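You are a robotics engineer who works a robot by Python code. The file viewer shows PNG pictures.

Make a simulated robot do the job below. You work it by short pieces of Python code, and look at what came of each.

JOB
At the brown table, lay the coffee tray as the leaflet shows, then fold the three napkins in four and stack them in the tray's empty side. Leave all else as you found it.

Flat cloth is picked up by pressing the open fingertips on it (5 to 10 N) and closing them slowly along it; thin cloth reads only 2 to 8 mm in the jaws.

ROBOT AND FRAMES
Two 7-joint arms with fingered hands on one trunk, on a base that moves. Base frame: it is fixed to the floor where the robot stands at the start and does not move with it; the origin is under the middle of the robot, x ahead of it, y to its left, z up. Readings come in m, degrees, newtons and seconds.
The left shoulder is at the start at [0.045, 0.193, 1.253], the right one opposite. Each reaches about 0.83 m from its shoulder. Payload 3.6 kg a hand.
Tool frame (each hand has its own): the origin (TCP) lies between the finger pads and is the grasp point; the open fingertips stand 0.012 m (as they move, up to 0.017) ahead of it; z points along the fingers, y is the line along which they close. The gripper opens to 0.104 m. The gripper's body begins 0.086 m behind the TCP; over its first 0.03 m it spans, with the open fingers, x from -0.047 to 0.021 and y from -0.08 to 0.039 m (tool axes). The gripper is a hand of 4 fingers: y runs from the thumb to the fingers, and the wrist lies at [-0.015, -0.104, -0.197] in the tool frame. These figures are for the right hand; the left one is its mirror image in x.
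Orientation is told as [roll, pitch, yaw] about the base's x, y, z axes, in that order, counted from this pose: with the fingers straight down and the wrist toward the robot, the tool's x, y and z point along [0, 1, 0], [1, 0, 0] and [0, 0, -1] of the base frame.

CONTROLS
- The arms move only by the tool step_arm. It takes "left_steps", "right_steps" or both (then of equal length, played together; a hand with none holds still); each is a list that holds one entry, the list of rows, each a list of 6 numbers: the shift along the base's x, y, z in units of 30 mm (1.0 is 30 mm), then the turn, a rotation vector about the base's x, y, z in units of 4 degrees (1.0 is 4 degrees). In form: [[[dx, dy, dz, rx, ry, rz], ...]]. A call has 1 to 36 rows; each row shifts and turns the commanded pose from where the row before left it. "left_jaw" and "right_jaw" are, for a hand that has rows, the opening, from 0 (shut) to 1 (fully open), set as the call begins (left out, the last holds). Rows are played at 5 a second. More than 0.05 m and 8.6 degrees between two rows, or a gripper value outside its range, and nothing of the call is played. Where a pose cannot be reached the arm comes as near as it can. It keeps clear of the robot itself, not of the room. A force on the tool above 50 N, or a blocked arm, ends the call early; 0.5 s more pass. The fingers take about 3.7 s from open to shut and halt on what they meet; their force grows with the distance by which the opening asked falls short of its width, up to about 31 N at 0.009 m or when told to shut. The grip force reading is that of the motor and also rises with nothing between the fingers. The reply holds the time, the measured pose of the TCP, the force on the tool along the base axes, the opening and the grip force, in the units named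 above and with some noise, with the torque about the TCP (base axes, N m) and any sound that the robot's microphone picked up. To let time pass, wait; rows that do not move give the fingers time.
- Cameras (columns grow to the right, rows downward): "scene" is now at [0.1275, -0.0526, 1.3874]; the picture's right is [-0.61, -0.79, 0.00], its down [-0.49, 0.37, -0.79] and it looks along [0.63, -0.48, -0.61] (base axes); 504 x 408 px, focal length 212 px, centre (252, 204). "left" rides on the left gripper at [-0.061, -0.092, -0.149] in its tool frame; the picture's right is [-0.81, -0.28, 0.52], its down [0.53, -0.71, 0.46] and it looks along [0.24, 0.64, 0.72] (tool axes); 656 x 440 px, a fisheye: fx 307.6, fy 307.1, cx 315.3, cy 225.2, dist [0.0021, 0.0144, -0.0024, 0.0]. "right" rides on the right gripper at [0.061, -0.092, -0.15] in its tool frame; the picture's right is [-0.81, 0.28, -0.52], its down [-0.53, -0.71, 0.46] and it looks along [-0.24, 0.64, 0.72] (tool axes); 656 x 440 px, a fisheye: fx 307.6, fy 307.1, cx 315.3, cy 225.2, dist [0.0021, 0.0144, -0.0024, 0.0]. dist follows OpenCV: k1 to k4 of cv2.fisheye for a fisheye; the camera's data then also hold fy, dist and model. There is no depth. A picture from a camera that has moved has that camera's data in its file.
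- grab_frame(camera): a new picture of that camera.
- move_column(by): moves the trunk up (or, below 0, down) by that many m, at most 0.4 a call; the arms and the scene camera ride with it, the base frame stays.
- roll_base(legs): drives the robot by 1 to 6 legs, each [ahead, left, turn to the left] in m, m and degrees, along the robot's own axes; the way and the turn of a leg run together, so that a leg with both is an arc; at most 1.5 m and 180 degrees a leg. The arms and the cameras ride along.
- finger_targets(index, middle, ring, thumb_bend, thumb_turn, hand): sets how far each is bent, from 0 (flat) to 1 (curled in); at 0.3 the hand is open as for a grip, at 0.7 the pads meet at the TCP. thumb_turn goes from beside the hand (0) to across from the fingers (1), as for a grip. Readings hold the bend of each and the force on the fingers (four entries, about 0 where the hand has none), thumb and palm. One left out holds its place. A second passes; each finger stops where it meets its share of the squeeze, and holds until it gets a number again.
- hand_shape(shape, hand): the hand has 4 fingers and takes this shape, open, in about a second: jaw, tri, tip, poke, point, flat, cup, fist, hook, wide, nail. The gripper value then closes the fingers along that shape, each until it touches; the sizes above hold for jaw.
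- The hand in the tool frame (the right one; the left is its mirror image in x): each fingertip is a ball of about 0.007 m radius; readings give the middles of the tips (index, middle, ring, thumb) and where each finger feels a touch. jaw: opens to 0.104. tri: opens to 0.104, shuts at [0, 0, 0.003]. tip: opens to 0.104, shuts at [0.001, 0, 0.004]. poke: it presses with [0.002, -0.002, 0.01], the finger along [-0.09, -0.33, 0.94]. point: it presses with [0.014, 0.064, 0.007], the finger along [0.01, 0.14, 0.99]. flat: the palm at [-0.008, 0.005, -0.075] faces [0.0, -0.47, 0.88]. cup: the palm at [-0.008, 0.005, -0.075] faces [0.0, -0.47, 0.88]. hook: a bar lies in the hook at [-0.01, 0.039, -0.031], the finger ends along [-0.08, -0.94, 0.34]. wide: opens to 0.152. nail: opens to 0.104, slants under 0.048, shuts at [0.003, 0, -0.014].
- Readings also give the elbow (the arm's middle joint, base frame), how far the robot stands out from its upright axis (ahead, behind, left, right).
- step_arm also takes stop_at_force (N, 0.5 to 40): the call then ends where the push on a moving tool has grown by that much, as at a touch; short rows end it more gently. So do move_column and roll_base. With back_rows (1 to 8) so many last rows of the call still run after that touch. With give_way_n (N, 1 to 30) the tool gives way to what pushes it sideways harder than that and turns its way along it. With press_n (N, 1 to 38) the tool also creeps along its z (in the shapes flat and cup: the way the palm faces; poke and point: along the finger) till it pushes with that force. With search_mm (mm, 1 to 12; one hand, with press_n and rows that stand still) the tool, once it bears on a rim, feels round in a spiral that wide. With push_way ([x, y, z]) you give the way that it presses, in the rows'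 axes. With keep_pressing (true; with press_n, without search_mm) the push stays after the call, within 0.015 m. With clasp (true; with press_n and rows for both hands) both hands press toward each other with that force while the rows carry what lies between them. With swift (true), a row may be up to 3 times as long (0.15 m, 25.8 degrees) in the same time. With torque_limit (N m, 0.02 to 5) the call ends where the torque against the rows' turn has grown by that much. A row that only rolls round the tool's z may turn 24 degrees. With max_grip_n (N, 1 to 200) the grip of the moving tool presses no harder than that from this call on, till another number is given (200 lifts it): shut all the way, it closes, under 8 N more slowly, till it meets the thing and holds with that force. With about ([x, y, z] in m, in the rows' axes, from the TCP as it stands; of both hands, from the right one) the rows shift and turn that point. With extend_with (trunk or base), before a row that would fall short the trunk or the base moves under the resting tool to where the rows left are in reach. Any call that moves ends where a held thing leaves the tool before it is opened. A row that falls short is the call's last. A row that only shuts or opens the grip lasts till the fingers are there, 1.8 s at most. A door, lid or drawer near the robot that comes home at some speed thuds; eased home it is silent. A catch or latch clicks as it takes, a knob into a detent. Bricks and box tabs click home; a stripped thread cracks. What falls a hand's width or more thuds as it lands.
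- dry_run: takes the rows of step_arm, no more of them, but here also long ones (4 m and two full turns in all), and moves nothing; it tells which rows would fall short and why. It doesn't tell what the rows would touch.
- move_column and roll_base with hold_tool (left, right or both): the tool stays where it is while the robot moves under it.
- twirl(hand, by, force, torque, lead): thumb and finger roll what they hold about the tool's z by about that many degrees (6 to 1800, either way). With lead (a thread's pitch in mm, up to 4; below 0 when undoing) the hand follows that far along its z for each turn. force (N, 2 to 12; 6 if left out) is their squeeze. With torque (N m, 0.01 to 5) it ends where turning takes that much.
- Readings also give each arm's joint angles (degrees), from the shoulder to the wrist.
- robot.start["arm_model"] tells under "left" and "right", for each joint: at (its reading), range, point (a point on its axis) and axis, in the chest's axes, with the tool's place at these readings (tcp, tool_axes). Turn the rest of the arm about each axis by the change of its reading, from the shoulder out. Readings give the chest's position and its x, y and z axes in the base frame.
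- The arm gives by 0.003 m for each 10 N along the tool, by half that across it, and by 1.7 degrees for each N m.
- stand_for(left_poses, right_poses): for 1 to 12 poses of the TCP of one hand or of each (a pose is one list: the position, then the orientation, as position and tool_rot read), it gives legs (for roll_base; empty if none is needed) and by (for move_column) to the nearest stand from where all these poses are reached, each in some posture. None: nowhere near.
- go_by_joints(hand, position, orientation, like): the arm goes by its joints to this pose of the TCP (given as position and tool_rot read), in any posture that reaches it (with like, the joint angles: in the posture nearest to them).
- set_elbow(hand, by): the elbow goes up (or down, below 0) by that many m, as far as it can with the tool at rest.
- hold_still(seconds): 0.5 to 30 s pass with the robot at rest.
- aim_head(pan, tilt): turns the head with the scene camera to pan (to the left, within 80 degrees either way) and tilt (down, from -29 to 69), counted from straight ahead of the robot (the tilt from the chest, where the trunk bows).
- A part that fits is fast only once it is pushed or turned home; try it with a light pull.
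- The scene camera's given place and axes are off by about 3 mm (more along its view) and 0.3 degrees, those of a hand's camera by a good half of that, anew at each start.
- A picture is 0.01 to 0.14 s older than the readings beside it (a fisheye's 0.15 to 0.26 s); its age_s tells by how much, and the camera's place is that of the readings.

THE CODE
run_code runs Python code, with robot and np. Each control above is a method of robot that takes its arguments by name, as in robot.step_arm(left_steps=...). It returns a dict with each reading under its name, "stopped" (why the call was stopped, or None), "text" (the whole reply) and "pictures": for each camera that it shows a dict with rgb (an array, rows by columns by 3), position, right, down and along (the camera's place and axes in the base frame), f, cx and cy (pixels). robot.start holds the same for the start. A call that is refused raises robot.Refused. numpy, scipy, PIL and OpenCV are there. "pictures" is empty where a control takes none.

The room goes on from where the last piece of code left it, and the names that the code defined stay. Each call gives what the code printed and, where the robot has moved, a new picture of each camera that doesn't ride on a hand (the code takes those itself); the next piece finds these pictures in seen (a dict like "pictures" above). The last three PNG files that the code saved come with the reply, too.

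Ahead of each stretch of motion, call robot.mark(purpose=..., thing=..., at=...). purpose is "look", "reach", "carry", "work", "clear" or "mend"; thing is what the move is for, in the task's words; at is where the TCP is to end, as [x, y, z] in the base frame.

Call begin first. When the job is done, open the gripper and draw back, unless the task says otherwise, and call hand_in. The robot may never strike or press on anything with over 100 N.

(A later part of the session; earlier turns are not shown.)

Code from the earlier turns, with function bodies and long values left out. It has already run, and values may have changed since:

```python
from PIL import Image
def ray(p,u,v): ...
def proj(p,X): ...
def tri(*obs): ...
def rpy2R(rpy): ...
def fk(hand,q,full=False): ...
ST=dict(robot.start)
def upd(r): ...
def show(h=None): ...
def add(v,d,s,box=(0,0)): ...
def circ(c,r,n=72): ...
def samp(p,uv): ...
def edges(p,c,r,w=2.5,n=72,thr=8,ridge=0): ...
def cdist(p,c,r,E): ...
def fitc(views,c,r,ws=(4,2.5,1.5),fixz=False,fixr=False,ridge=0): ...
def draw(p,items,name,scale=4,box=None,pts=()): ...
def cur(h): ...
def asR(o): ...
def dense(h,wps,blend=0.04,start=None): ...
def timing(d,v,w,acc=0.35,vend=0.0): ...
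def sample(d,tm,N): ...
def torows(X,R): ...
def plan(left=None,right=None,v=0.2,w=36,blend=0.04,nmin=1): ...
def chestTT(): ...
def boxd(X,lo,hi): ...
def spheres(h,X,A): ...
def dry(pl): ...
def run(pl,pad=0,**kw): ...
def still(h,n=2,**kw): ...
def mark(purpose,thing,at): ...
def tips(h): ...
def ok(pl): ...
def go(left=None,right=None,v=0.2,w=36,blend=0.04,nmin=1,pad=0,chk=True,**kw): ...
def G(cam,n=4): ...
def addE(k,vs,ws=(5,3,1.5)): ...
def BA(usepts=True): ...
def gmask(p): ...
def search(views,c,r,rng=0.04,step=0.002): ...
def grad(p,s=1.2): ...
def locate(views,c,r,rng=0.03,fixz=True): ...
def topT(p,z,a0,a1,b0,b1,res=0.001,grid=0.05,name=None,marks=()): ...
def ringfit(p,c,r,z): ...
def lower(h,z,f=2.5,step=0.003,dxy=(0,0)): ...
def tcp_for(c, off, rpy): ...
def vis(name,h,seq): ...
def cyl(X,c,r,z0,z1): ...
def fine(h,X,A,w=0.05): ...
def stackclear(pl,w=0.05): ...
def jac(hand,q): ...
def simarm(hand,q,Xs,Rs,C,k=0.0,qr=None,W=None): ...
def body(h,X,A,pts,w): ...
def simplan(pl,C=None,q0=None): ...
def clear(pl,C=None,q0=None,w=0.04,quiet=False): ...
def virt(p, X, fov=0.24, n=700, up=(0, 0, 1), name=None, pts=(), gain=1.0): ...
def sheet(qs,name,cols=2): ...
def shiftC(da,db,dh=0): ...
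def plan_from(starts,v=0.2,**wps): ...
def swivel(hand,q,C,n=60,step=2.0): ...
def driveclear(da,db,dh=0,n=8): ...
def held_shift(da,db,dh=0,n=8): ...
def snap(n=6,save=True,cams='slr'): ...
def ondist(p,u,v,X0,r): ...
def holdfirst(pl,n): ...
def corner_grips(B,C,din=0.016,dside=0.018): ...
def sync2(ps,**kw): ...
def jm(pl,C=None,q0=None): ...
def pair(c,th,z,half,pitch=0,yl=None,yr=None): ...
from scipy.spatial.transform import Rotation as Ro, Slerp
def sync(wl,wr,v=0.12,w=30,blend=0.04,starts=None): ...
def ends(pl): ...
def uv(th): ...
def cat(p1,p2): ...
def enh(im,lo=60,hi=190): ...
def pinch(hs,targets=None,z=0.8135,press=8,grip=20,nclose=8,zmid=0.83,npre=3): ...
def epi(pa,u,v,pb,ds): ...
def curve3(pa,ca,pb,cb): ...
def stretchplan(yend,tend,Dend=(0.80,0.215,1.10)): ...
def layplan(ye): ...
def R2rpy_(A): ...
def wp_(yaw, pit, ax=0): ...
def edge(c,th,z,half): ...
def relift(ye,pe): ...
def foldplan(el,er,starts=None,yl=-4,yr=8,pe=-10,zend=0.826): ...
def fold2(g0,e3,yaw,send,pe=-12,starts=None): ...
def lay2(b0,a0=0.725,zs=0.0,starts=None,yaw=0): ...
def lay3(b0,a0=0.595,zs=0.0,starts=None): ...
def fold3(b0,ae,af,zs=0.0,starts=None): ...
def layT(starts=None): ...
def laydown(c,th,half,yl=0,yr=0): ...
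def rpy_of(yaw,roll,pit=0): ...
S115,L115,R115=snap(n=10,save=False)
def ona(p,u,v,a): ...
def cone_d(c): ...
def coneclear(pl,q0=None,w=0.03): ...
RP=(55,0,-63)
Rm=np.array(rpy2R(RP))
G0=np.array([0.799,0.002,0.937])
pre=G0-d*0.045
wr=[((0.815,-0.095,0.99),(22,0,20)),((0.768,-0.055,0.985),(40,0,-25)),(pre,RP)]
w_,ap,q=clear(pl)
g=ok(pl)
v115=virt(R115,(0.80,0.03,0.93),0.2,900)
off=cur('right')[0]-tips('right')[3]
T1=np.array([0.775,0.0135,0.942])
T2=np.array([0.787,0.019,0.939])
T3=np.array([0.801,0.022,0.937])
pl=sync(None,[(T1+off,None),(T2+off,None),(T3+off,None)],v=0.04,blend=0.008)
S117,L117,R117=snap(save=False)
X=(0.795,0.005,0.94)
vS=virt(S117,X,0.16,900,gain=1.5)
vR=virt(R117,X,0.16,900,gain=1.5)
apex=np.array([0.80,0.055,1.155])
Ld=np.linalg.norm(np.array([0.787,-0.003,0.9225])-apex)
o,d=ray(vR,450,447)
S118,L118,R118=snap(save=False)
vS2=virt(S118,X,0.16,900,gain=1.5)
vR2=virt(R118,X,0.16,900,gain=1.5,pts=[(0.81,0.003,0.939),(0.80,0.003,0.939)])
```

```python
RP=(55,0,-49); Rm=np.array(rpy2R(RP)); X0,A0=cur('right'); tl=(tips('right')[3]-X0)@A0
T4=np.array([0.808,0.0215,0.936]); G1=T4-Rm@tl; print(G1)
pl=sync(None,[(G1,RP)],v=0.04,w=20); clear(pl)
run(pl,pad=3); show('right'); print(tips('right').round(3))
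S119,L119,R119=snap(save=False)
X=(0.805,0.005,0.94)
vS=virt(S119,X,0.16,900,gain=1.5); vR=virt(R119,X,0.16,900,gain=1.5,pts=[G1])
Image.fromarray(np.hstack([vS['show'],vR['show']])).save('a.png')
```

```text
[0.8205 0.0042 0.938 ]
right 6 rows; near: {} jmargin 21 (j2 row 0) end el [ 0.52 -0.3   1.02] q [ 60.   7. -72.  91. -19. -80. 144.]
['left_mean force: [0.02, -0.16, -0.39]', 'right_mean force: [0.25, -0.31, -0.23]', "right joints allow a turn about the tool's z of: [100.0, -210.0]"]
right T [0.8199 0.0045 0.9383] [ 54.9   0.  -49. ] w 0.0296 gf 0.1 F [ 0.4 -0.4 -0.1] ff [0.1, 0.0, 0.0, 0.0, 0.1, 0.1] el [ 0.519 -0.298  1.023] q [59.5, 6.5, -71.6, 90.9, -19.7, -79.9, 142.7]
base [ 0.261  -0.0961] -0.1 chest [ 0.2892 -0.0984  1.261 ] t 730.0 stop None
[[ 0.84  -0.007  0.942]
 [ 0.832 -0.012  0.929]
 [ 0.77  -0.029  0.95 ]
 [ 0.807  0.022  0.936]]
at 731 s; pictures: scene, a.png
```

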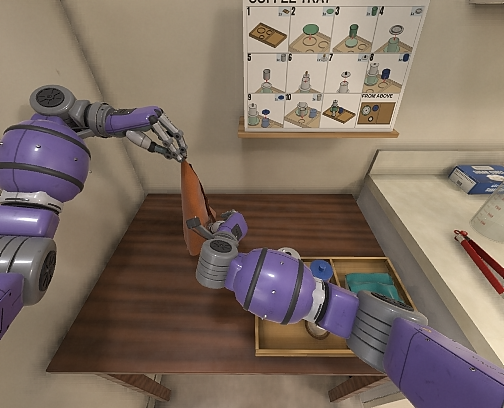

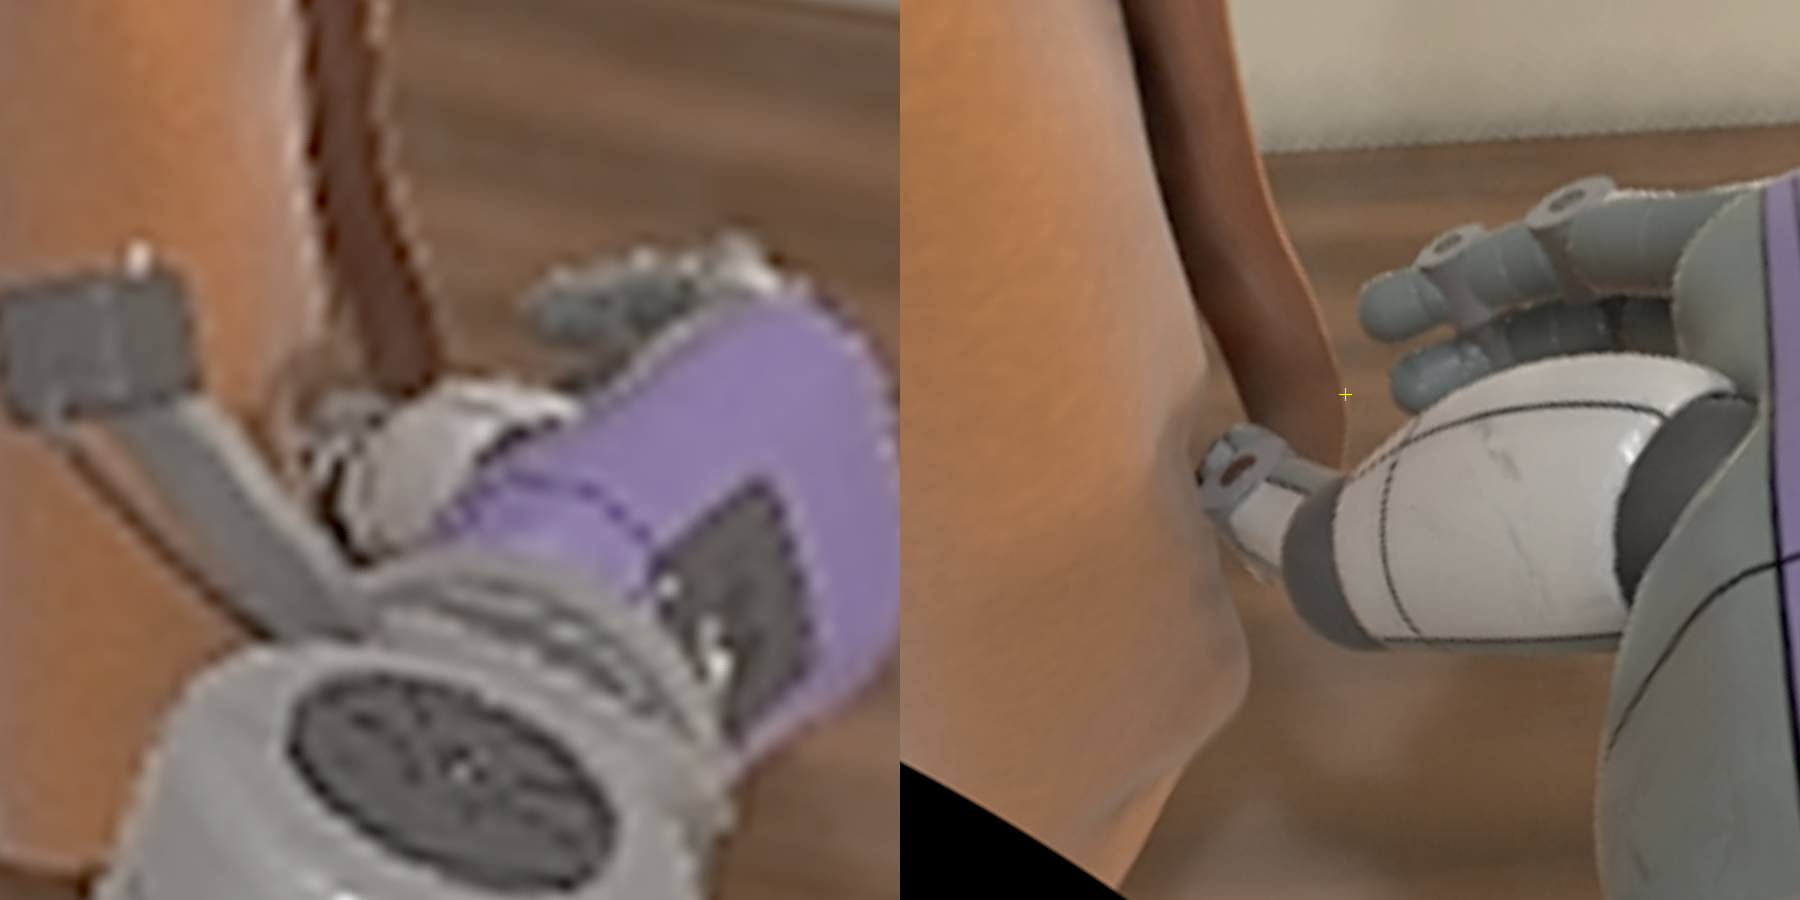

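```python
H=curve3(vR,[(340,90),(360,175),(385,240),(420,315),(440,370)],vS,[(372,0),(378,40),(385,130),(410,230),(435,310),(447,370),(452,430)])
X0,A0=cur('right'); print(((H-X0)@A0).round(4))
```

```text
(340, 90) [385. 128.] [0.8149 0.0187 1.0045] [0.0, 0.0]
(360, 175) [399. 187.] [0.8172 0.017  0.9896] [0.0, 0.0]
(385, 240) [414. 242.] [0.8153 0.014  0.9792] [0.0001, 0.0001]
(420, 315) [436. 314.] [0.8115 0.0092 0.9667] [0.0, 0.0]
(440, 370) [447. 369.] [0.808  0.0064 0.9573] [0.0, 0.0]
[[ 0.0574 -0.014  -0.0336]
 [ 0.0456 -0.0112 -0.0245]
 [ 0.035  -0.0102 -0.0213]
 [ 0.0214 -0.0091 -0.019 ]
 [ 0.0111 -0.0092 -0.0173]]
at 731 s; pictures: none, as the robot has not moved
```

```python
still('right',6,right_jaw=0,max_grip_n=16); show('right'); print(((tips('right')-cur('right')[0])@cur('right')[1]).round(4))
S120,L120,R120=snap(save=False)
vS=virt(S120,X,0.16,900,gain=1.5); vR=virt(R120,X,0.16,900,gain=1.5)
Image.fromarray(np.hstack([vS['show'],vR['show']])).save('a.png')
print(np.linalg.norm(cur('left')[0]-cur('right')[0]))
```

```text
['left_mean force: [0.06, -0.26, -1.24]', 'right_mean force: [0.4, -0.23, 0.82]', "right joints allow a turn about the tool's z of: [100.0, -210.0]"] None
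right T [0.8204 0.0045 0.9383] [ 54.9   0.1 -49. ] w 0.0 gf 15.8 F [0.  0.  3.1] ff [0.0, 0.0, 0.1, 0.1, 0.0, 0.0] el [ 0.519 -0.298  1.022] q [59.5, 6.5, -71.6, 90.9, -19.7, -79.8, 142.8]
base [ 0.2611 -0.0961] -0.1 chest [ 0.2895 -0.0983  1.261 ] t 735.8 stop None
[[ 0.0088 -0.0012  0.0024]
 [-0.0071  0.0061  0.0074]
 [-0.025  -0.0053 -0.0647]
 [-0.0046 -0.0039  0.004 ]]
0.2287842870478652
at 737 s; pictures: scene, a.png
```

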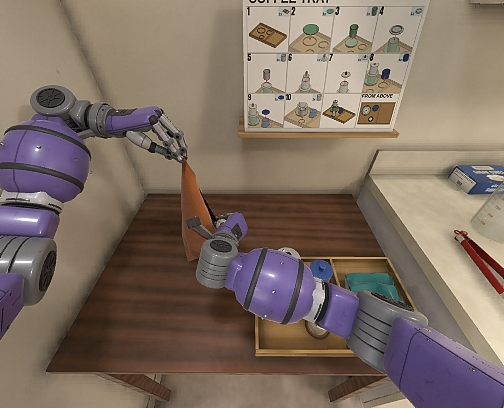

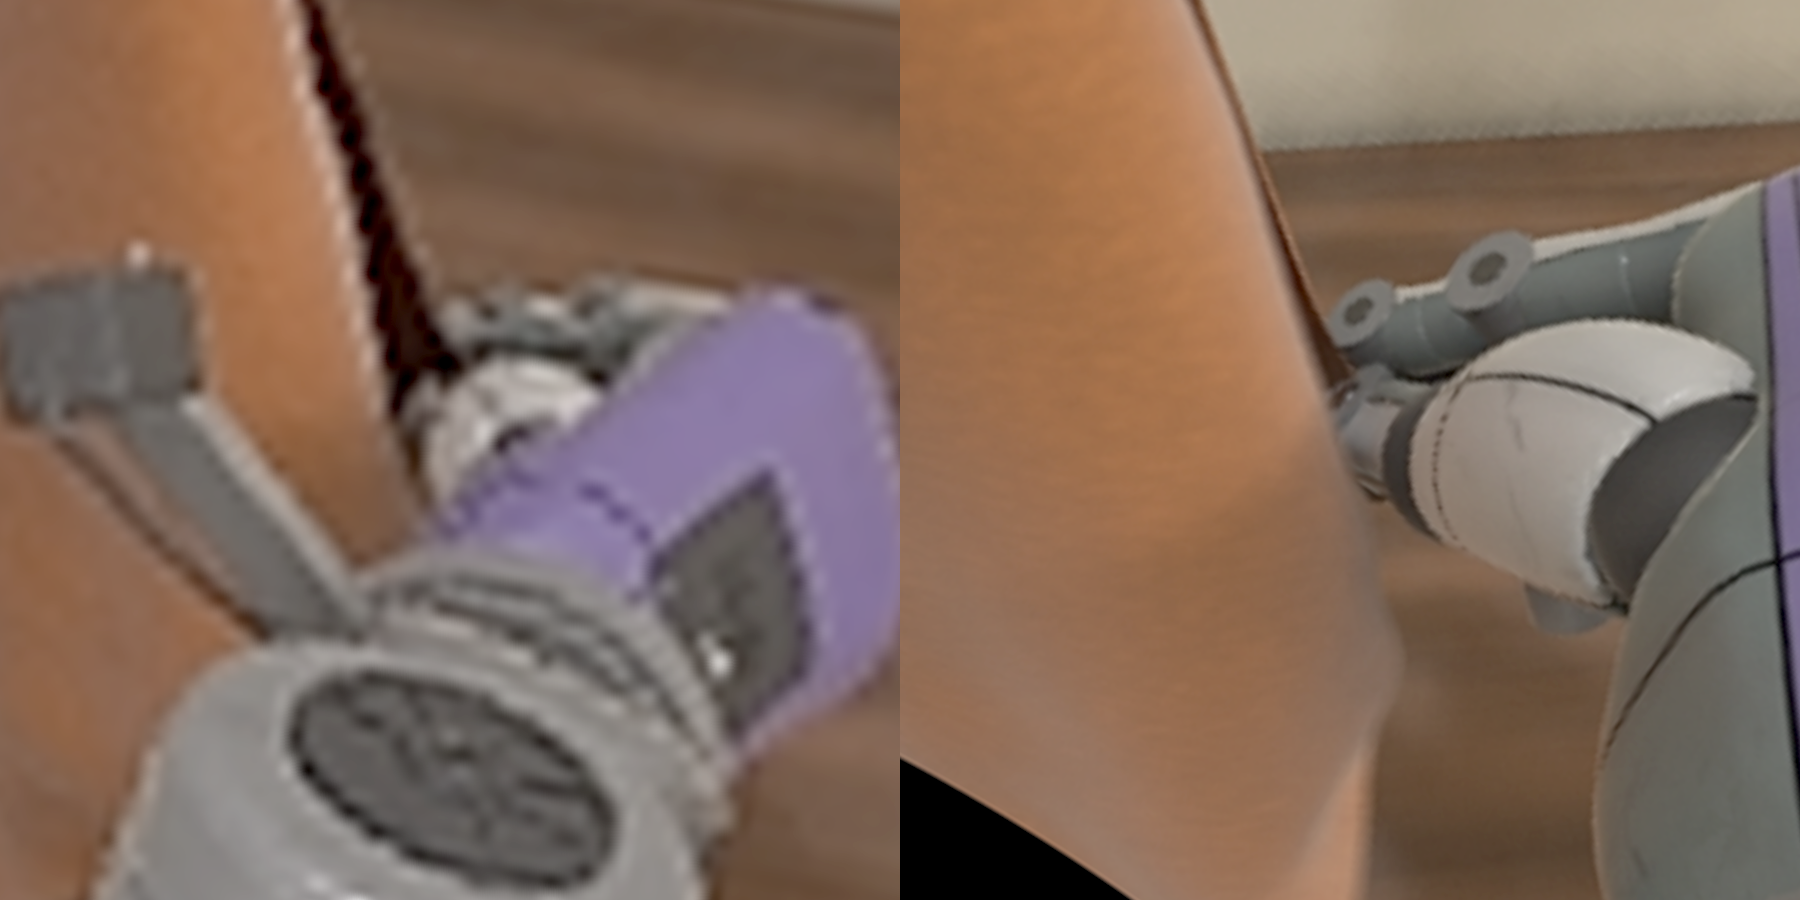

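```python
def around(Lp,ang,az=-101,r=0.211):
    return tuple(np.array(Lp)+r*np.array([np.sin(np.radians(ang))*np.cos(np.radians(az)),np.sin(np.radians(ang))*np.sin(np.radians(az)),-np.cos(np.radians(ang))]))
Ls=[(0.802,0.062,1.152),(0.81,0.07,1.145),(0.82,0.08,1.135),(0.826,0.086,1.125),(0.83,0.09,1.115)]
wl=[(p,(0,-40,-90)) for p in Ls]
wr=[(around(Ls[0],16,-75),(53,-2,-47)),(around(Ls[1],33,-92),(42,-12,-38)),(around(Ls[2],52,-100),(28,-26,-26)),(around(Ls[3],71,-102),(14,-38,-16)),(around(Ls[4],90,-103),(0,-45,-8))]
pl=sync(wl,wr,v=0.09,w=25,blend=0.02)
dd=np.linalg.norm(pl['left'][0]-pl['right'][0],axis=1); print(dd.round(3))
w_,ap,q=clear(pl); g=ok(pl); print(w_,ap,g)
if g and w_>0.025:
    mark('work','orange napkin',wr[-1][0])
    run(pl,pad=5); show(None)
    S121,L121,R121=snap()
```

```text
[0.229 0.221 0.209 0.208 0.209 0.21  0.209 0.208 0.208 0.21  0.209 0.208 0.209 0.21  0.208 0.208 0.21  0.211]
left 17 rows; near: {'lwall': (0.018, 17, 'hand')} jmargin 12 (j6 row 17) end el [0.57 0.23 1.15] q [  81.   28.  -15.   45.  107. -103.  -77.]
right 17 rows; near: {} jmargin 7 (j6 row 17) end el [ 0.59 -0.39  1.15] q [  88.   24.  -85.  125.  -12. -108.   84.]
0.018 0.10087777309333132 True
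at 738 s; pictures: scene
```

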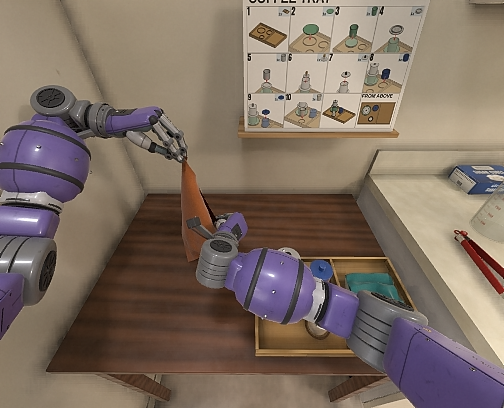

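```python
Ls=[(0.802,0.061,1.152),(0.81,0.064,1.145),(0.82,0.068,1.135),(0.826,0.072,1.125),(0.83,0.075,1.115)]
wl=[(p,(0,-40,-90)) for p in Ls]
wr=[(around(Ls[0],16,-75),(53,-2,-47)),(around(Ls[1],33,-92),(42,-12,-38)),(around(Ls[2],52,-99),(28,-26,-26)),(around(Ls[3],71,-101),(14,-40,-16)),(around(Ls[4],90,-101),(0,-48,-8))]
pl=sync(wl,wr,v=0.09,w=25,blend=0.02)
w_,ap,q=clear(pl); g=ok(pl); print(w_,ap,g)
if g and w_>0.025:
    mark('work','orange napkin',wr[-1][0])
    run(pl,pad=5); show(None)
    S121,L121,R121=snap()
```

```text
left 17 rows; near: {'lwall': (0.033, 17, 'hand')} jmargin 14 (j6 row 17) end el [0.57 0.23 1.14] q [  79.   27.  -15.   48.  107. -101.  -75.]
right 17 rows; near: {} jmargin 10 (j6 row 17) end el [ 0.58 -0.41  1.15] q [  87.   27.  -86.  125.  -16. -105.   85.]
0.033 0.10098254857579039 True
['left_mean force: [-0.57, -0.79, -0.15]', 'right_mean force: [0.84, 0.54, -0.36]', "left joints allow a turn about the tool's z of: [20.0, -220.0]", "right joints allow a turn about the tool's z of: [80.0, -310.0]"]
left T [0.8296 0.075  1.116 ] [ -0.1 -40.3 -90. ] w 0.0 gf 16.4 F [-0.3 -0.8 -0.1] ff [0.1, 0.0, 0.1, 0.2, 0.1, 0.0] el [0.567 0.229 1.14 ] q [79.5, 26.6, -14.3, 48.0, 106.7, -101.5, -74.9]
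right T [ 0.7894 -0.132   1.114 ] [  0.3 -48.   -8.2] w 0.0 gf 16.1 F [ 0.5  0.7 -0.4] ff [0.0, 0.1, 0.1, 0.0, 0.0, 0.0] el [ 0.581 -0.405  1.15 ] q [87.6, 27.0, -86.7, 125.4, -15.7, -105.4, 85.7]
base [ 0.261  -0.0961] -0.1 chest [ 0.2893 -0.0984  1.2607] t 742.7 stop None
at 744 s; pictures: scene, s.png, l.png, r.png
```

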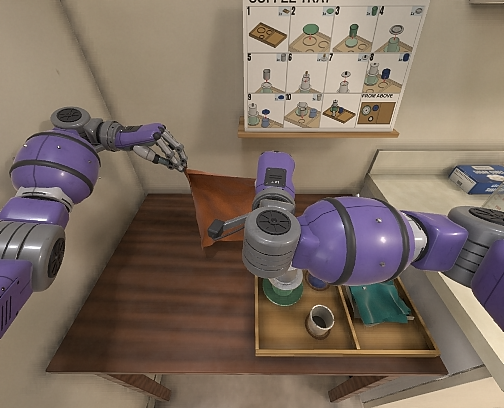

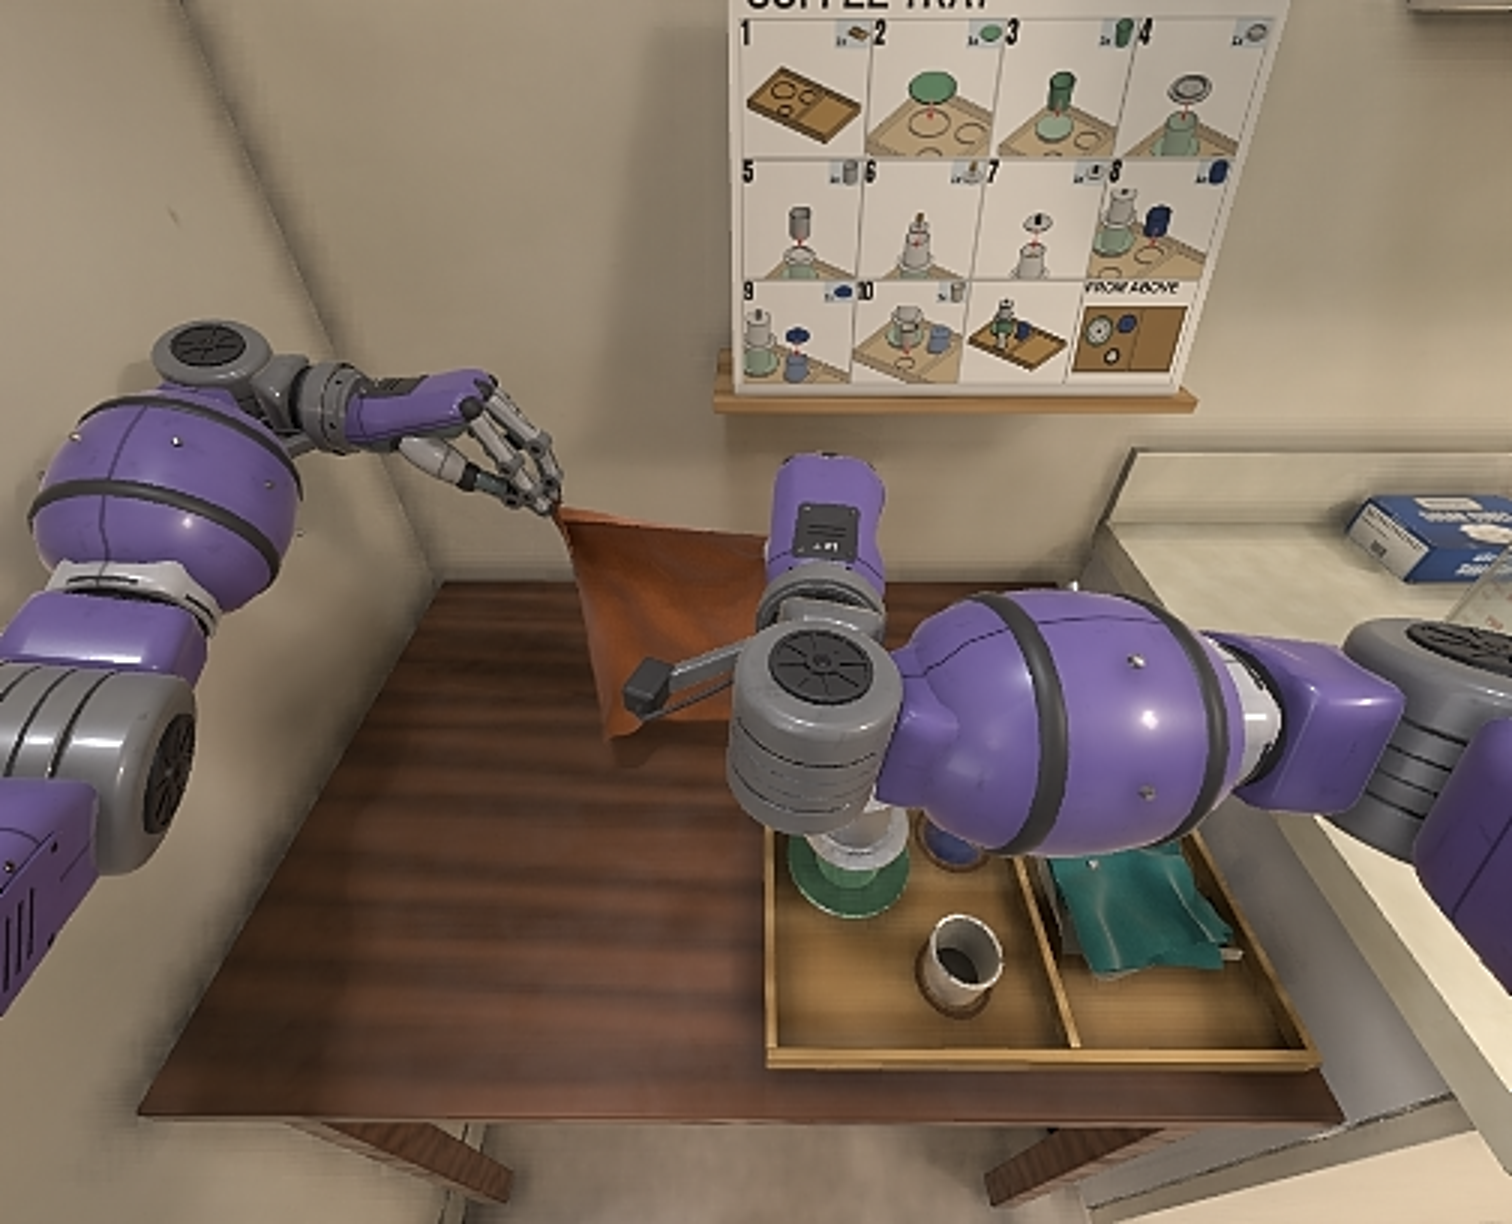

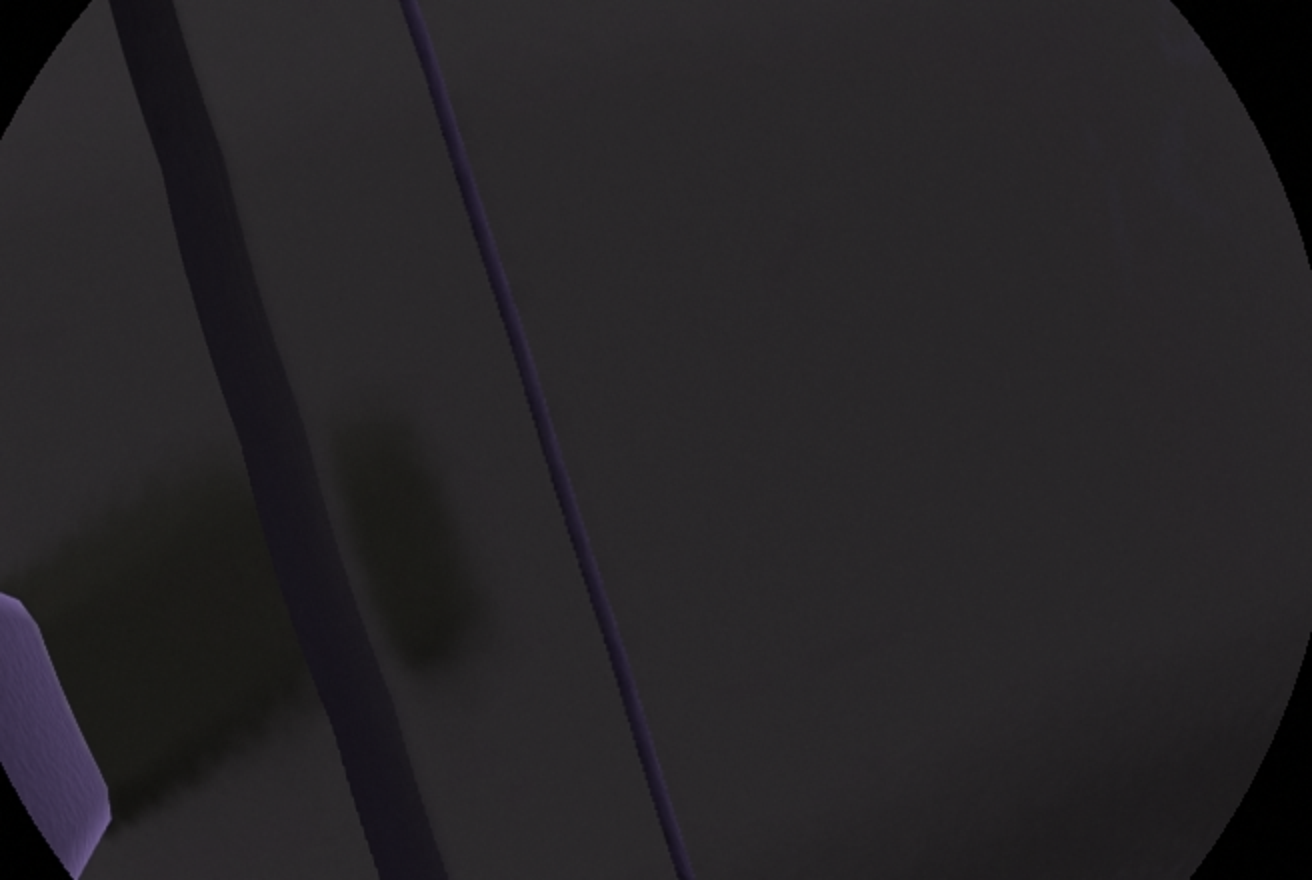

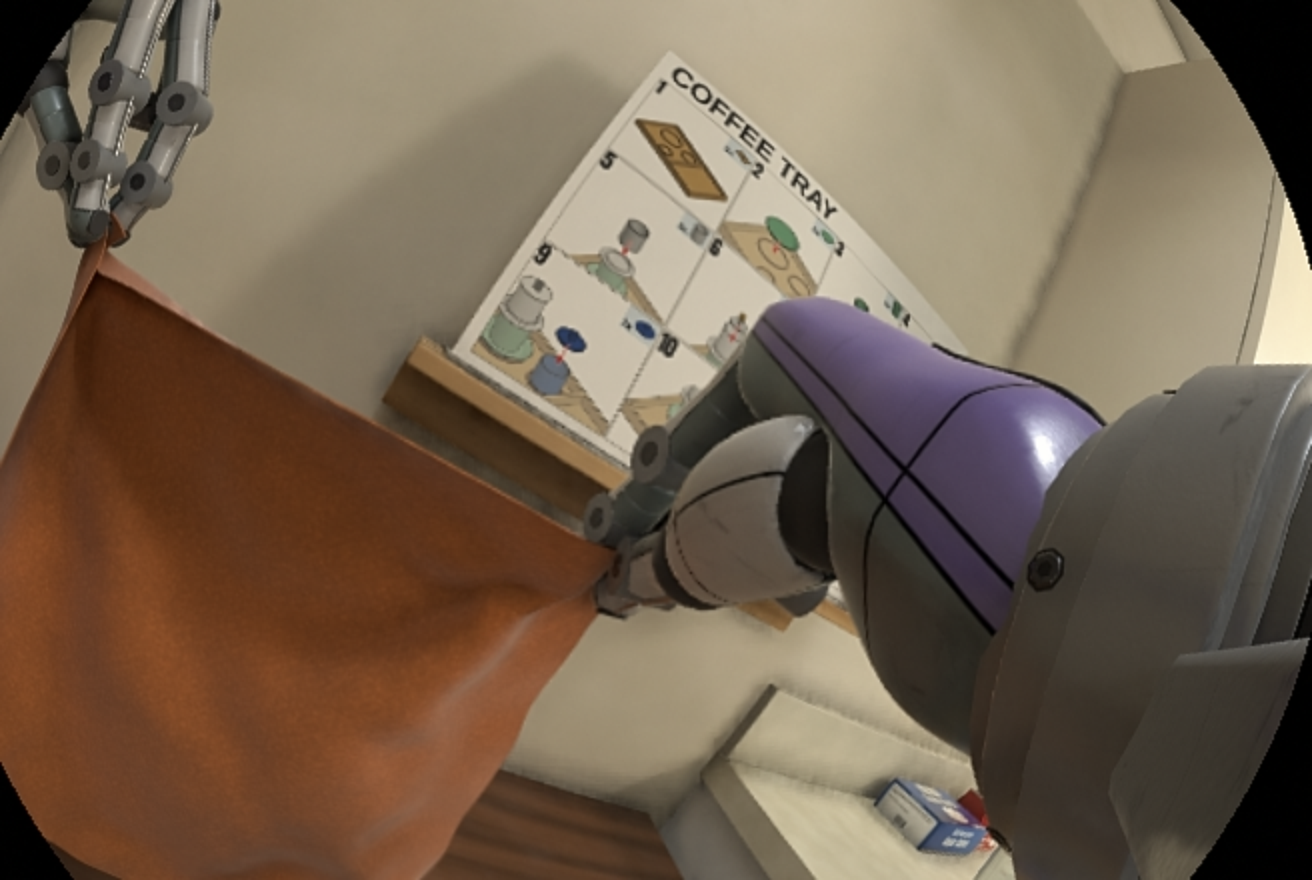

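```python
Xl=cur('left')[0]+[0,-0.015,-0.015]; Xr=cur('right')[0]+[0,0.01,-0.015]
S121,L121,R121=snap(n=8,save=False)
a=virt(R121,Xl,0.1,700,gain=1.6); b=virt(S121,Xl,0.1,700,gain=1.6); c_=virt(R121,Xr,0.1,700,gain=1.6)
Image.fromarray(np.hstack([a['show'],b['show'],c_['show']])).save('a.png')
X=(0.81,-0.03,0.98); vS=virt(S121,X,0.36,900,gain=1.4); vR=virt(R121,X,0.36,900,gain=1.4)
Image.fromarray(np.hstack([vS['show'],vR['show']])).save('b.png')
```

```text
at 746 s; pictures: b.png
```

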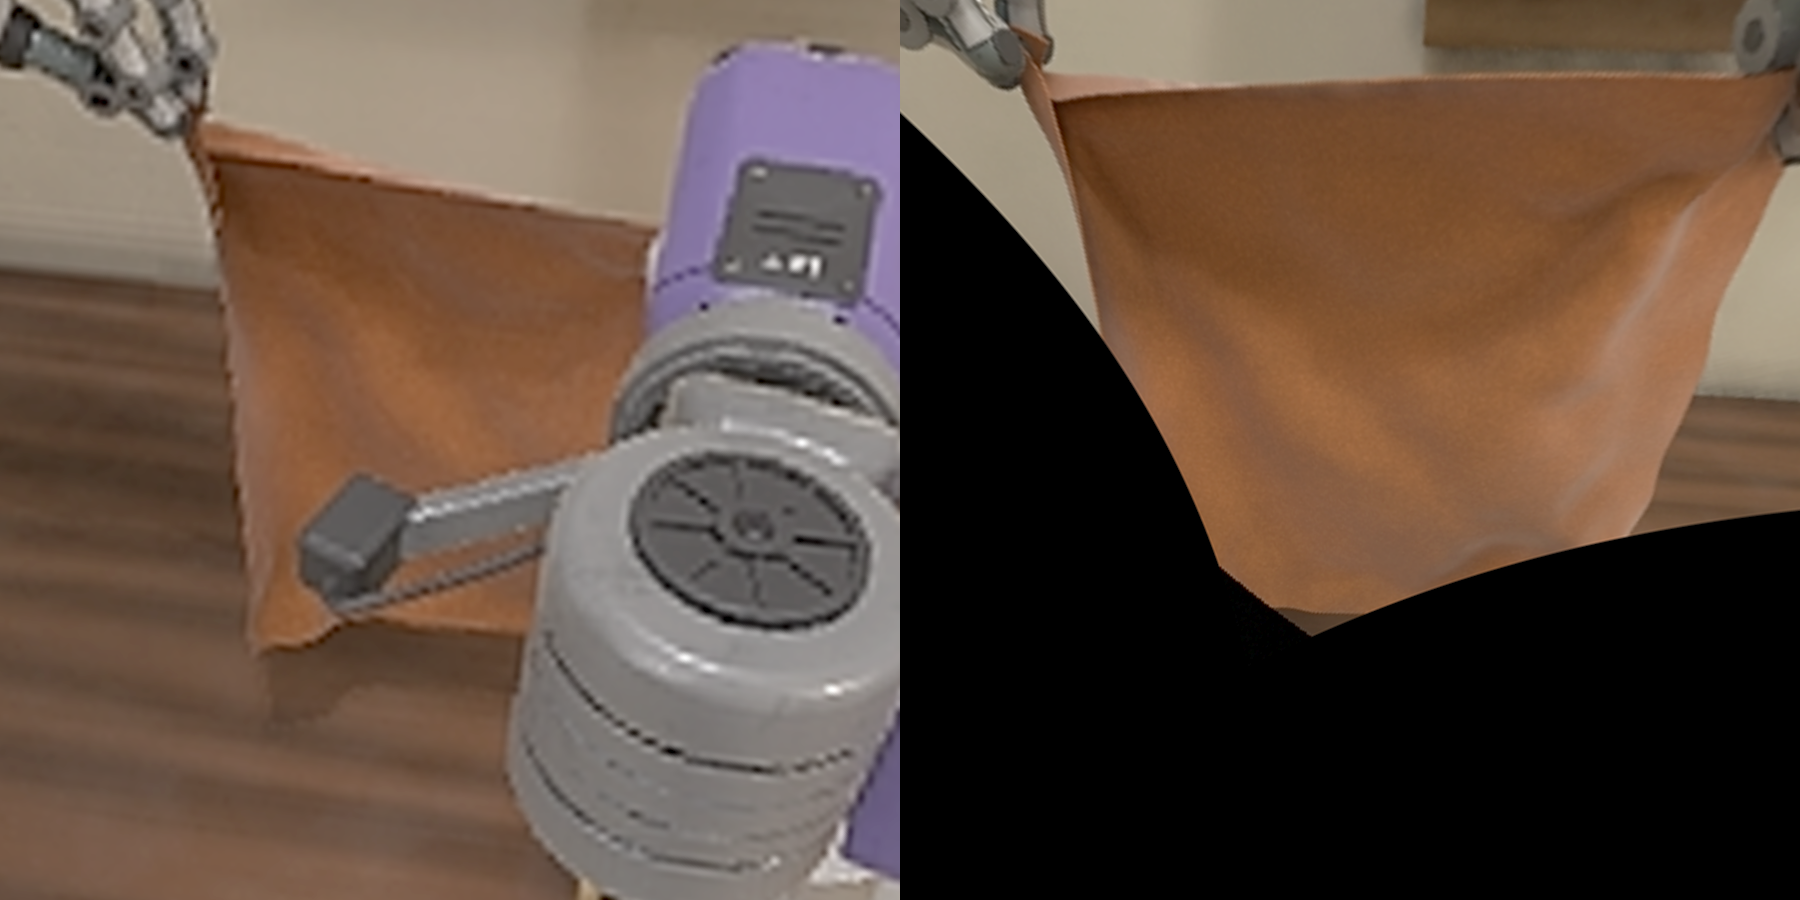

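```python
Image.fromarray(np.hstack([a['show'],b['show'],c_['show']])).save('d.png')
print(tips('left').round(3))
```

```text
[[0.824 0.073 1.114]
 [0.839 0.071 1.114]
 [0.855 0.12  1.163]
 [0.831 0.076 1.111]]
at 746 s; pictures: none, as the robot has not moved
```

View /tmp/d.png

```text
The path /tmp/d.png does not exist. Please provide a valid path.
```

```python
Image.fromarray(np.hstack([a['show'],b['show']])).save('a.png'); Image.fromarray(c_['show']).save('b.png')
```

```text
at 746 s; pictures: a.png, b.png
```

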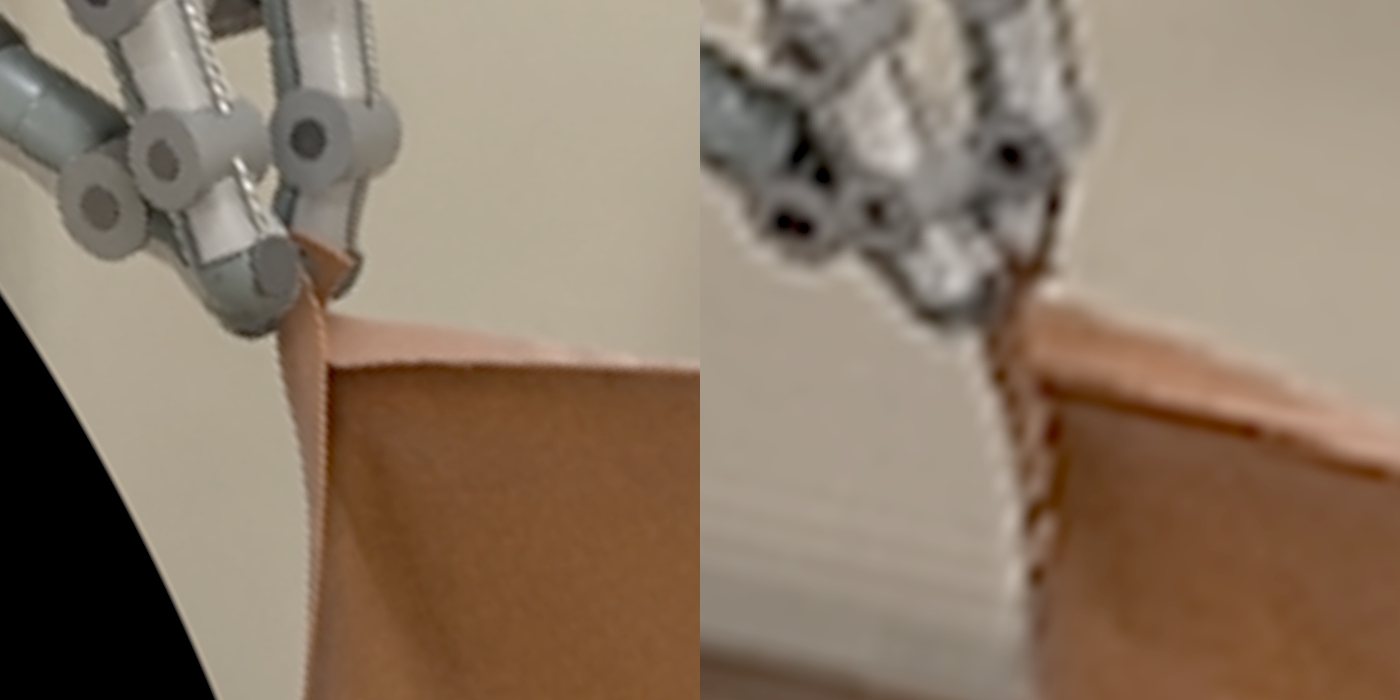

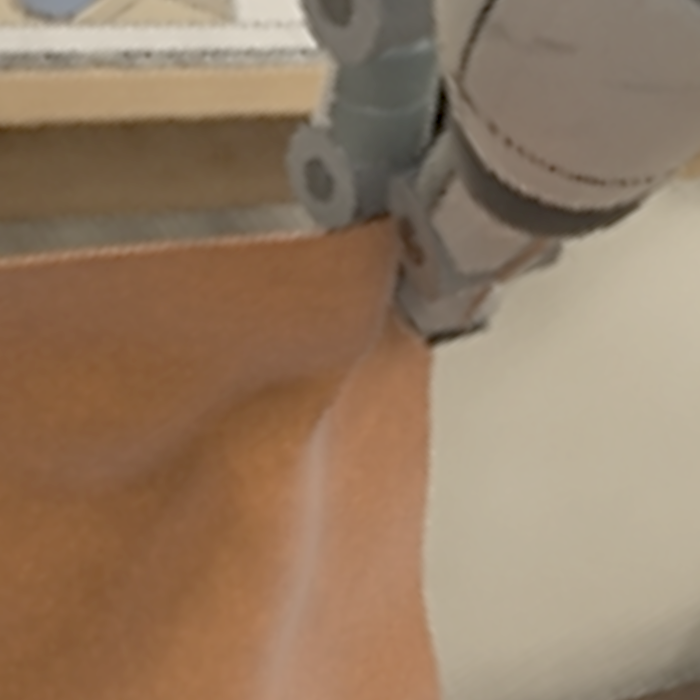

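```python
half=0.1
def pr(c,th,z,half,L,Rr): 
    n,e=uv(th); c=np.array(c); return ((*(c+e*half),z),L),((*(c-e*half),z),Rr)
def ldplan(c,th,ys,ps=(-25,-22,-15,-4,0,0)):
    n,e=uv(th); c=np.array(c)
    return [pr(c+n*0.02,th,1.075,half,(0,ps[0],ys[0]),(0,-45,5)),pr(c+n*0.005,th,1.04,half,(0,ps[1],ys[1]),(0,-40,10)),pr(c-n*0.06,th,1.0,half,(0,ps[2],ys[2]),(0,-26,10)),pr(c-n*0.14,th,0.905,half,(0,ps[3],ys[3]),(0,-8,10)),pr(c-n*0.122,th,0.88,half,(0,ps[4],ys[4]),(0,-3,6)),pr(c-n*0.07,th,0.855,half,(0,ps[5],ys[5]),(0,0,-3)),pr(c-n*0.012,th,0.825,half,(0,5,ys[6]),(0,8,-12))]
for c_,th_,ys in [((0.77,0.05),-22,(-60,-55,-35,-12,-14,-25,-50)),((0.79,0.05),-22,(-60,-55,-35,-15,-18,-30,-55)),((0.79,0.045),-15,(-60,-55,-40,-20,-22,-35,-60)),((0.80,0.035),-20,(-70,-65,-45,-25,-28,-40,-65))]:
    P=ldplan(c_,th_,ys); pl=sync2(P,v=0.1,w=30); print('--',c_,th_,ys); clear(pl)
    out,N=simplan(pl); print('el b',[round(float(o[3][3][1]),2) for o in out['left']][::2])
```

```text
-- (0.77, 0.05) -22 (-60, -55, -35, -12, -14, -25, -50)
left 28 rows; near: {'lwall': (-0.023, 14, 'fore')} jmargin 13 (j6 row 0) end el [0.47 0.27 1.04] q [ 51.  36. -29.  74.  64. -67. -42.]
right 28 rows; near: {'tray': (0.015, 28, 'fing')} jmargin 10 (j6 row 0) end el [ 0.55 -0.31  1.05] q [ 67.   9. -79.  87.  20. -89.  86.]
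el b [0.23, 0.25, 0.27, 0.29, 0.3, 0.32, 0.34, 0.34, 0.34, 0.33, 0.32, 0.31, 0.3, 0.28, 0.27]
-- (0.79, 0.05) -22 (-60, -55, -35, -15, -18, -30, -55)
left 28 rows; near: {'lwall': (-0.021, 15, 'fore')} jmargin 13 (j6 row 0) end el [0.49 0.25 1.06] q [ 57.  33. -31.  65.  67. -68. -51.]
right 28 rows; near: {'tray': (0.017, 28, 'fing')} jmargin 10 (j6 row 0) end el [ 0.55 -0.3   1.06] q [ 69.   8. -79.  83.  22. -86.  85.]
el b [0.23, 0.24, 0.27, 0.28, 0.3, 0.32, 0.33, 0.34, 0.34, 0.34, 0.33, 0.31, 0.3, 0.27, 0.25]
-- (0.79, 0.045) -15 (-60, -55, -40, -20, -22, -35, -60)
left 28 rows; near: {'lwall': (-0.022, 15, 'fore')} jmargin 13 (j6 row 0) end el [0.49 0.26 1.05] q [ 55.  34. -31.  66.  69. -70. -55.]
right 28 rows; near: {'tray': (0.013, 28, 'fing')} jmargin 10 (j6 row 0) end el [ 0.56 -0.31  1.07] q [ 71.   9. -80.  82.  23. -84.  85.]
el b [0.23, 0.25, 0.27, 0.29, 0.3, 0.32, 0.33, 0.34, 0.34, 0.34, 0.33, 0.31, 0.3, 0.28, 0.26]
-- (0.8, 0.035) -20 (-70, -65, -45, -25, -28, -40, -65)
left 27 rows; near: {'lwall': (-0.019, 16, 'fore')} jmargin 13 (j6 row 0) end el [0.51 0.24 1.06] q [ 61.  30. -33.  57.  71. -71. -63.]
right 27 rows; near: {'tray': (0.007, 27, 'fing')} jmargin 10 (j6 row 0) end el [ 0.56 -0.32  1.07] q [ 71.  10. -80.  82.  24. -84.  85.]
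el b [0.23, 0.24, 0.26, 0.27, 0.29, 0.32, 0.33, 0.34, 0.34, 0.33, 0.32, 0.3, 0.27, 0.24]
at 746 s; pictures: none, as the robot has not moved
```

```python
def trial(c_,th_,ys,db=0,da=0):
    C2,mv,R_=shiftC(da,db); st={h:(mv(cur(h)[0]),cur(h)[1]) for h in ('left','right')}
    P=ldplan(c_,th_,ys); pl=sync2(P,v=0.1,w=30,starts=st); print('--',c_,th_,ys,da,db); clear(pl,C=C2)
    out,N=simplan(pl,C2); print('el b',[round(float(o[3][3][1]),2) for o in out['left']][::2])
trial((0.77,0.05),-22,(-15,-10,-5,0,0,-10,-40))
trial((0.77,0.05),-22,(-40,-35,-15,0,0,-10,-40),-0.04)
trial((0.77,0.05),-22,(-60,-55,-35,-12,-14,-25,-50),-0.06)
trial((0.77,0.05),-22,(-60,-55,-35,-12,-14,-25,-50),-0.05,-0.04)
```

```text
-- (0.77, 0.05) -22 (-15, -10, -5, 0, 0, -10, -40) 0 0
left 36 rows; near: {'lwall': (0.002, 24, 'fore')} jmargin 13 (j6 row 0) end el [0.46 0.27 1.04] q [ 48.  37. -29.  79.  58. -63. -28.]
right 36 rows; near: {'tray': (0.015, 36, 'fing')} jmargin 10 (j6 row 0) end el [ 0.55 -0.31  1.05] q [ 67.   9. -79.  87.  20. -89.  86.]
arms apart 0.036 (31, 'hand', 'hand')
el b [0.23, 0.24, 0.27, 0.28, 0.3, 0.31, 0.31, 0.3, 0.3, 0.31, 0.31, 0.32, 0.32, 0.31, 0.3, 0.3, 0.29, 0.28, 0.27]
-- (0.77, 0.05) -22 (-40, -35, -15, 0, 0, -10, -40) 0 -0.04
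left 32 rows; near: {'lwall': (0.018, 15, 'fore')} jmargin 13 (j6 row 0) end el [0.45 0.24 1.05] q [ 48.  39. -25.  75.  62. -64. -35.]
right 32 rows; near: {'tray': (0.015, 32, 'fing')} jmargin 10 (j6 row 0) end el [ 0.54 -0.31  1.05] q [ 67.   1. -78.  80.  18. -89.  86.]
arms apart 0.036 (27, 'hand', 'hand')
el b [0.19, 0.21, 0.23, 0.25, 0.27, 0.28, 0.29, 0.3, 0.3, 0.3, 0.29, 0.28, 0.28, 0.27, 0.26, 0.25, 0.24]
-- (0.77, 0.05) -22 (-60, -55, -35, -12, -14, -25, -50) 0 -0.06
left 30 rows; near: {'lwall': (0.021, 9, 'hand')} jmargin 13 (j6 row 0) end el [0.46 0.22 1.06] q [ 51.  39. -25.  67.  69. -68. -52.]
right 30 rows; near: {'tray': (0.015, 30, 'fing')} jmargin 10 (j6 row 1) end el [ 0.54 -0.31  1.05] q [ 67.  -3. -78.  76.  17. -89.  85.]
el b [0.17, 0.19, 0.21, 0.23, 0.25, 0.26, 0.28, 0.29, 0.3, 0.29, 0.29, 0.28, 0.27, 0.26, 0.24, 0.22]
-- (0.77, 0.05) -22 (-60, -55, -35, -12, -14, -25, -50) -0.04 -0.05
left 29 rows; near: {'lwall': (0.018, 17, 'fore')} jmargin 13 (j6 row 0) end el [0.47 0.2  1.07] q [ 61.  33. -29.  53.  69. -67. -56.]
right 29 rows; near: {'tray': (0.015, 29, 'fing')} jmargin 10 (j6 row 0) end el [ 0.52 -0.29  1.07] q [ 71.  -3. -78.  68.  21. -83.  83.]
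el b [0.18, 0.19, 0.21, 0.23, 0.24, 0.26, 0.28, 0.29, 0.3, 0.3, 0.29, 0.28, 0.26, 0.24, 0.21]
at 746 s; pictures: none, as the robot has not moved
```

```python
from scipy.optimize import least_squares
def lower_elbow(h,q,by,C=None):
    C=C or chestTT(); q=np.array(q,float); x0,a0,p0=fk(h,q,True); z0=(p0@C[1].T+C[0])[3][2]
    for f in np.linspace(0.1,1,10):
        def res(qq):
            x,a,p=fk(h,qq,True); return np.r_[(x-x0)*100,Ro.from_matrix(a@a0.T).as_rotvec()*20,((p@C[1].T+C[0])[3][2]-(z0+by*f))*20]
        q=least_squares(res,q).x
    return q,(fk(h,q,True)[2]@C[1].T+C[0])[3]
for by in (-0.05,-0.08,-0.11): print(by,[x.round(2) for x in lower_elbow('left',ST['left_joint angles'],by)])
def trial2(c_,th_,ys,by,ps=(-25,-22,-15,-4,0,0)):
    P=ldplan(c_,th_,ys,ps); p1=sync2(P[:1],v=0.1,w=30); print('--',c_,th_,ys,by); w_,ap,q=clear(p1,quiet=True); print(w_)
    ql,el=lower_elbow('left',q['left'],by); print(ql.round(),el.round(2)); q['left']=ql
    pl=sync2(P[1:],v=0.1,w=30,starts=ends(p1)); clear(pl,q0=q)
    out,N=simplan(pl,None,q); print('el b',[round(float(o[3][3][1]),2) for o in out['left']][::2])
trial2((0.77,0.05),-22,(-55,-50,-35,-15,-16,-25,-50),-0.1)
trial2((0.77,0.05),-22,(-55,-50,-35,-15,-16,-25,-50),-0.15)
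trial2((0.78,0.05),-20,(-55,-55,-45,-30,-30,-40,-60),-0.15)
```

```text
-0.05 [array([  77.8 ,   16.59,    9.8 ,   50.27,   84.18, -111.79,  -72.86]), array([0.58, 0.19, 1.12])]
-0.08 [array([  76.98,   16.51,   10.07,   51.74,   84.41, -111.53,  -72.22]), array([0.58, 0.19, 1.12])]
-0.11 [array([  76.22,   16.43,   10.32,   53.08,   84.62, -111.28,  -71.64]), array([0.57, 0.19, 1.12])]
-- (0.77, 0.05) -22 (-55, -50, -35, -15, -16, -25, -50) -0.1
0.019
[  58.   16.   19.   89.   62. -100.  -49.] [0.52 0.19 1.04]
left 23 rows; near: {'lwall': (0.025, 0, 'hand')} jmargin 15 (j6 row 0) end el [0.47 0.17 1.  ] q [ 46.  14.   5.  74.  38. -85. -57.]
right 23 rows; near: {'tray': (0.015, 23, 'fing')} jmargin 11 (j6 row 10) end el [ 0.55 -0.31  1.05] q [ 67.   9. -79.  87.  20. -89.  86.]
el b [0.19, 0.19, 0.19, 0.18, 0.18, 0.17, 0.16, 0.15, 0.15, 0.16, 0.17, 0.17]
-- (0.77, 0.05) -22 (-55, -50, -35, -15, -16, -25, -50) -0.15
0.019
[  58.   16.   19.   89.   62. -100.  -49.] [0.52 0.19 1.04]
left 23 rows; near: {'lwall': (0.025, 0, 'hand')} jmargin 15 (j6 row 0) end el [0.47 0.17 1.  ] q [ 46.  14.   5.  74.  38. -85. -57.]
right 23 rows; near: {'tray': (0.015, 23, 'fing')} jmargin 11 (j6 row 10) end el [ 0.55 -0.31  1.05] q [ 67.   9. -79.  87.  20. -89.  86.]
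el b [0.19, 0.19, 0.19, 0.18, 0.18, 0.17, 0.16, 0.15, 0.15, 0.16, 0.17, 0.17]
-- (0.78, 0.05) -20 (-55, -55, -45, -30, -30, -40, -60) -0.15
0.017
[ 59.  16.  18.  87.  62. -99. -50.] [0.52 0.19 1.04]
left 22 rows; near: {'lwall': (0.023, 1, 'hand')} jmargin 15 (j6 row 6) end el [0.49 0.18 1.01] q [ 50.  16.   2.  67.  42. -87. -67.]
right 22 rows; near: {'tray': (0.014, 22, 'fing')} jmargin 13 (j6 row 11) end el [ 0.55 -0.31  1.06] q [ 69.   8. -79.  85.  21. -87.  86.]
el b [0.19, 0.19, 0.19, 0.2, 0.19, 0.19, 0.18, 0.17, 0.18, 0.18, 0.18, 0.18]
at 746 s; pictures: none, as the robot has not moved
```

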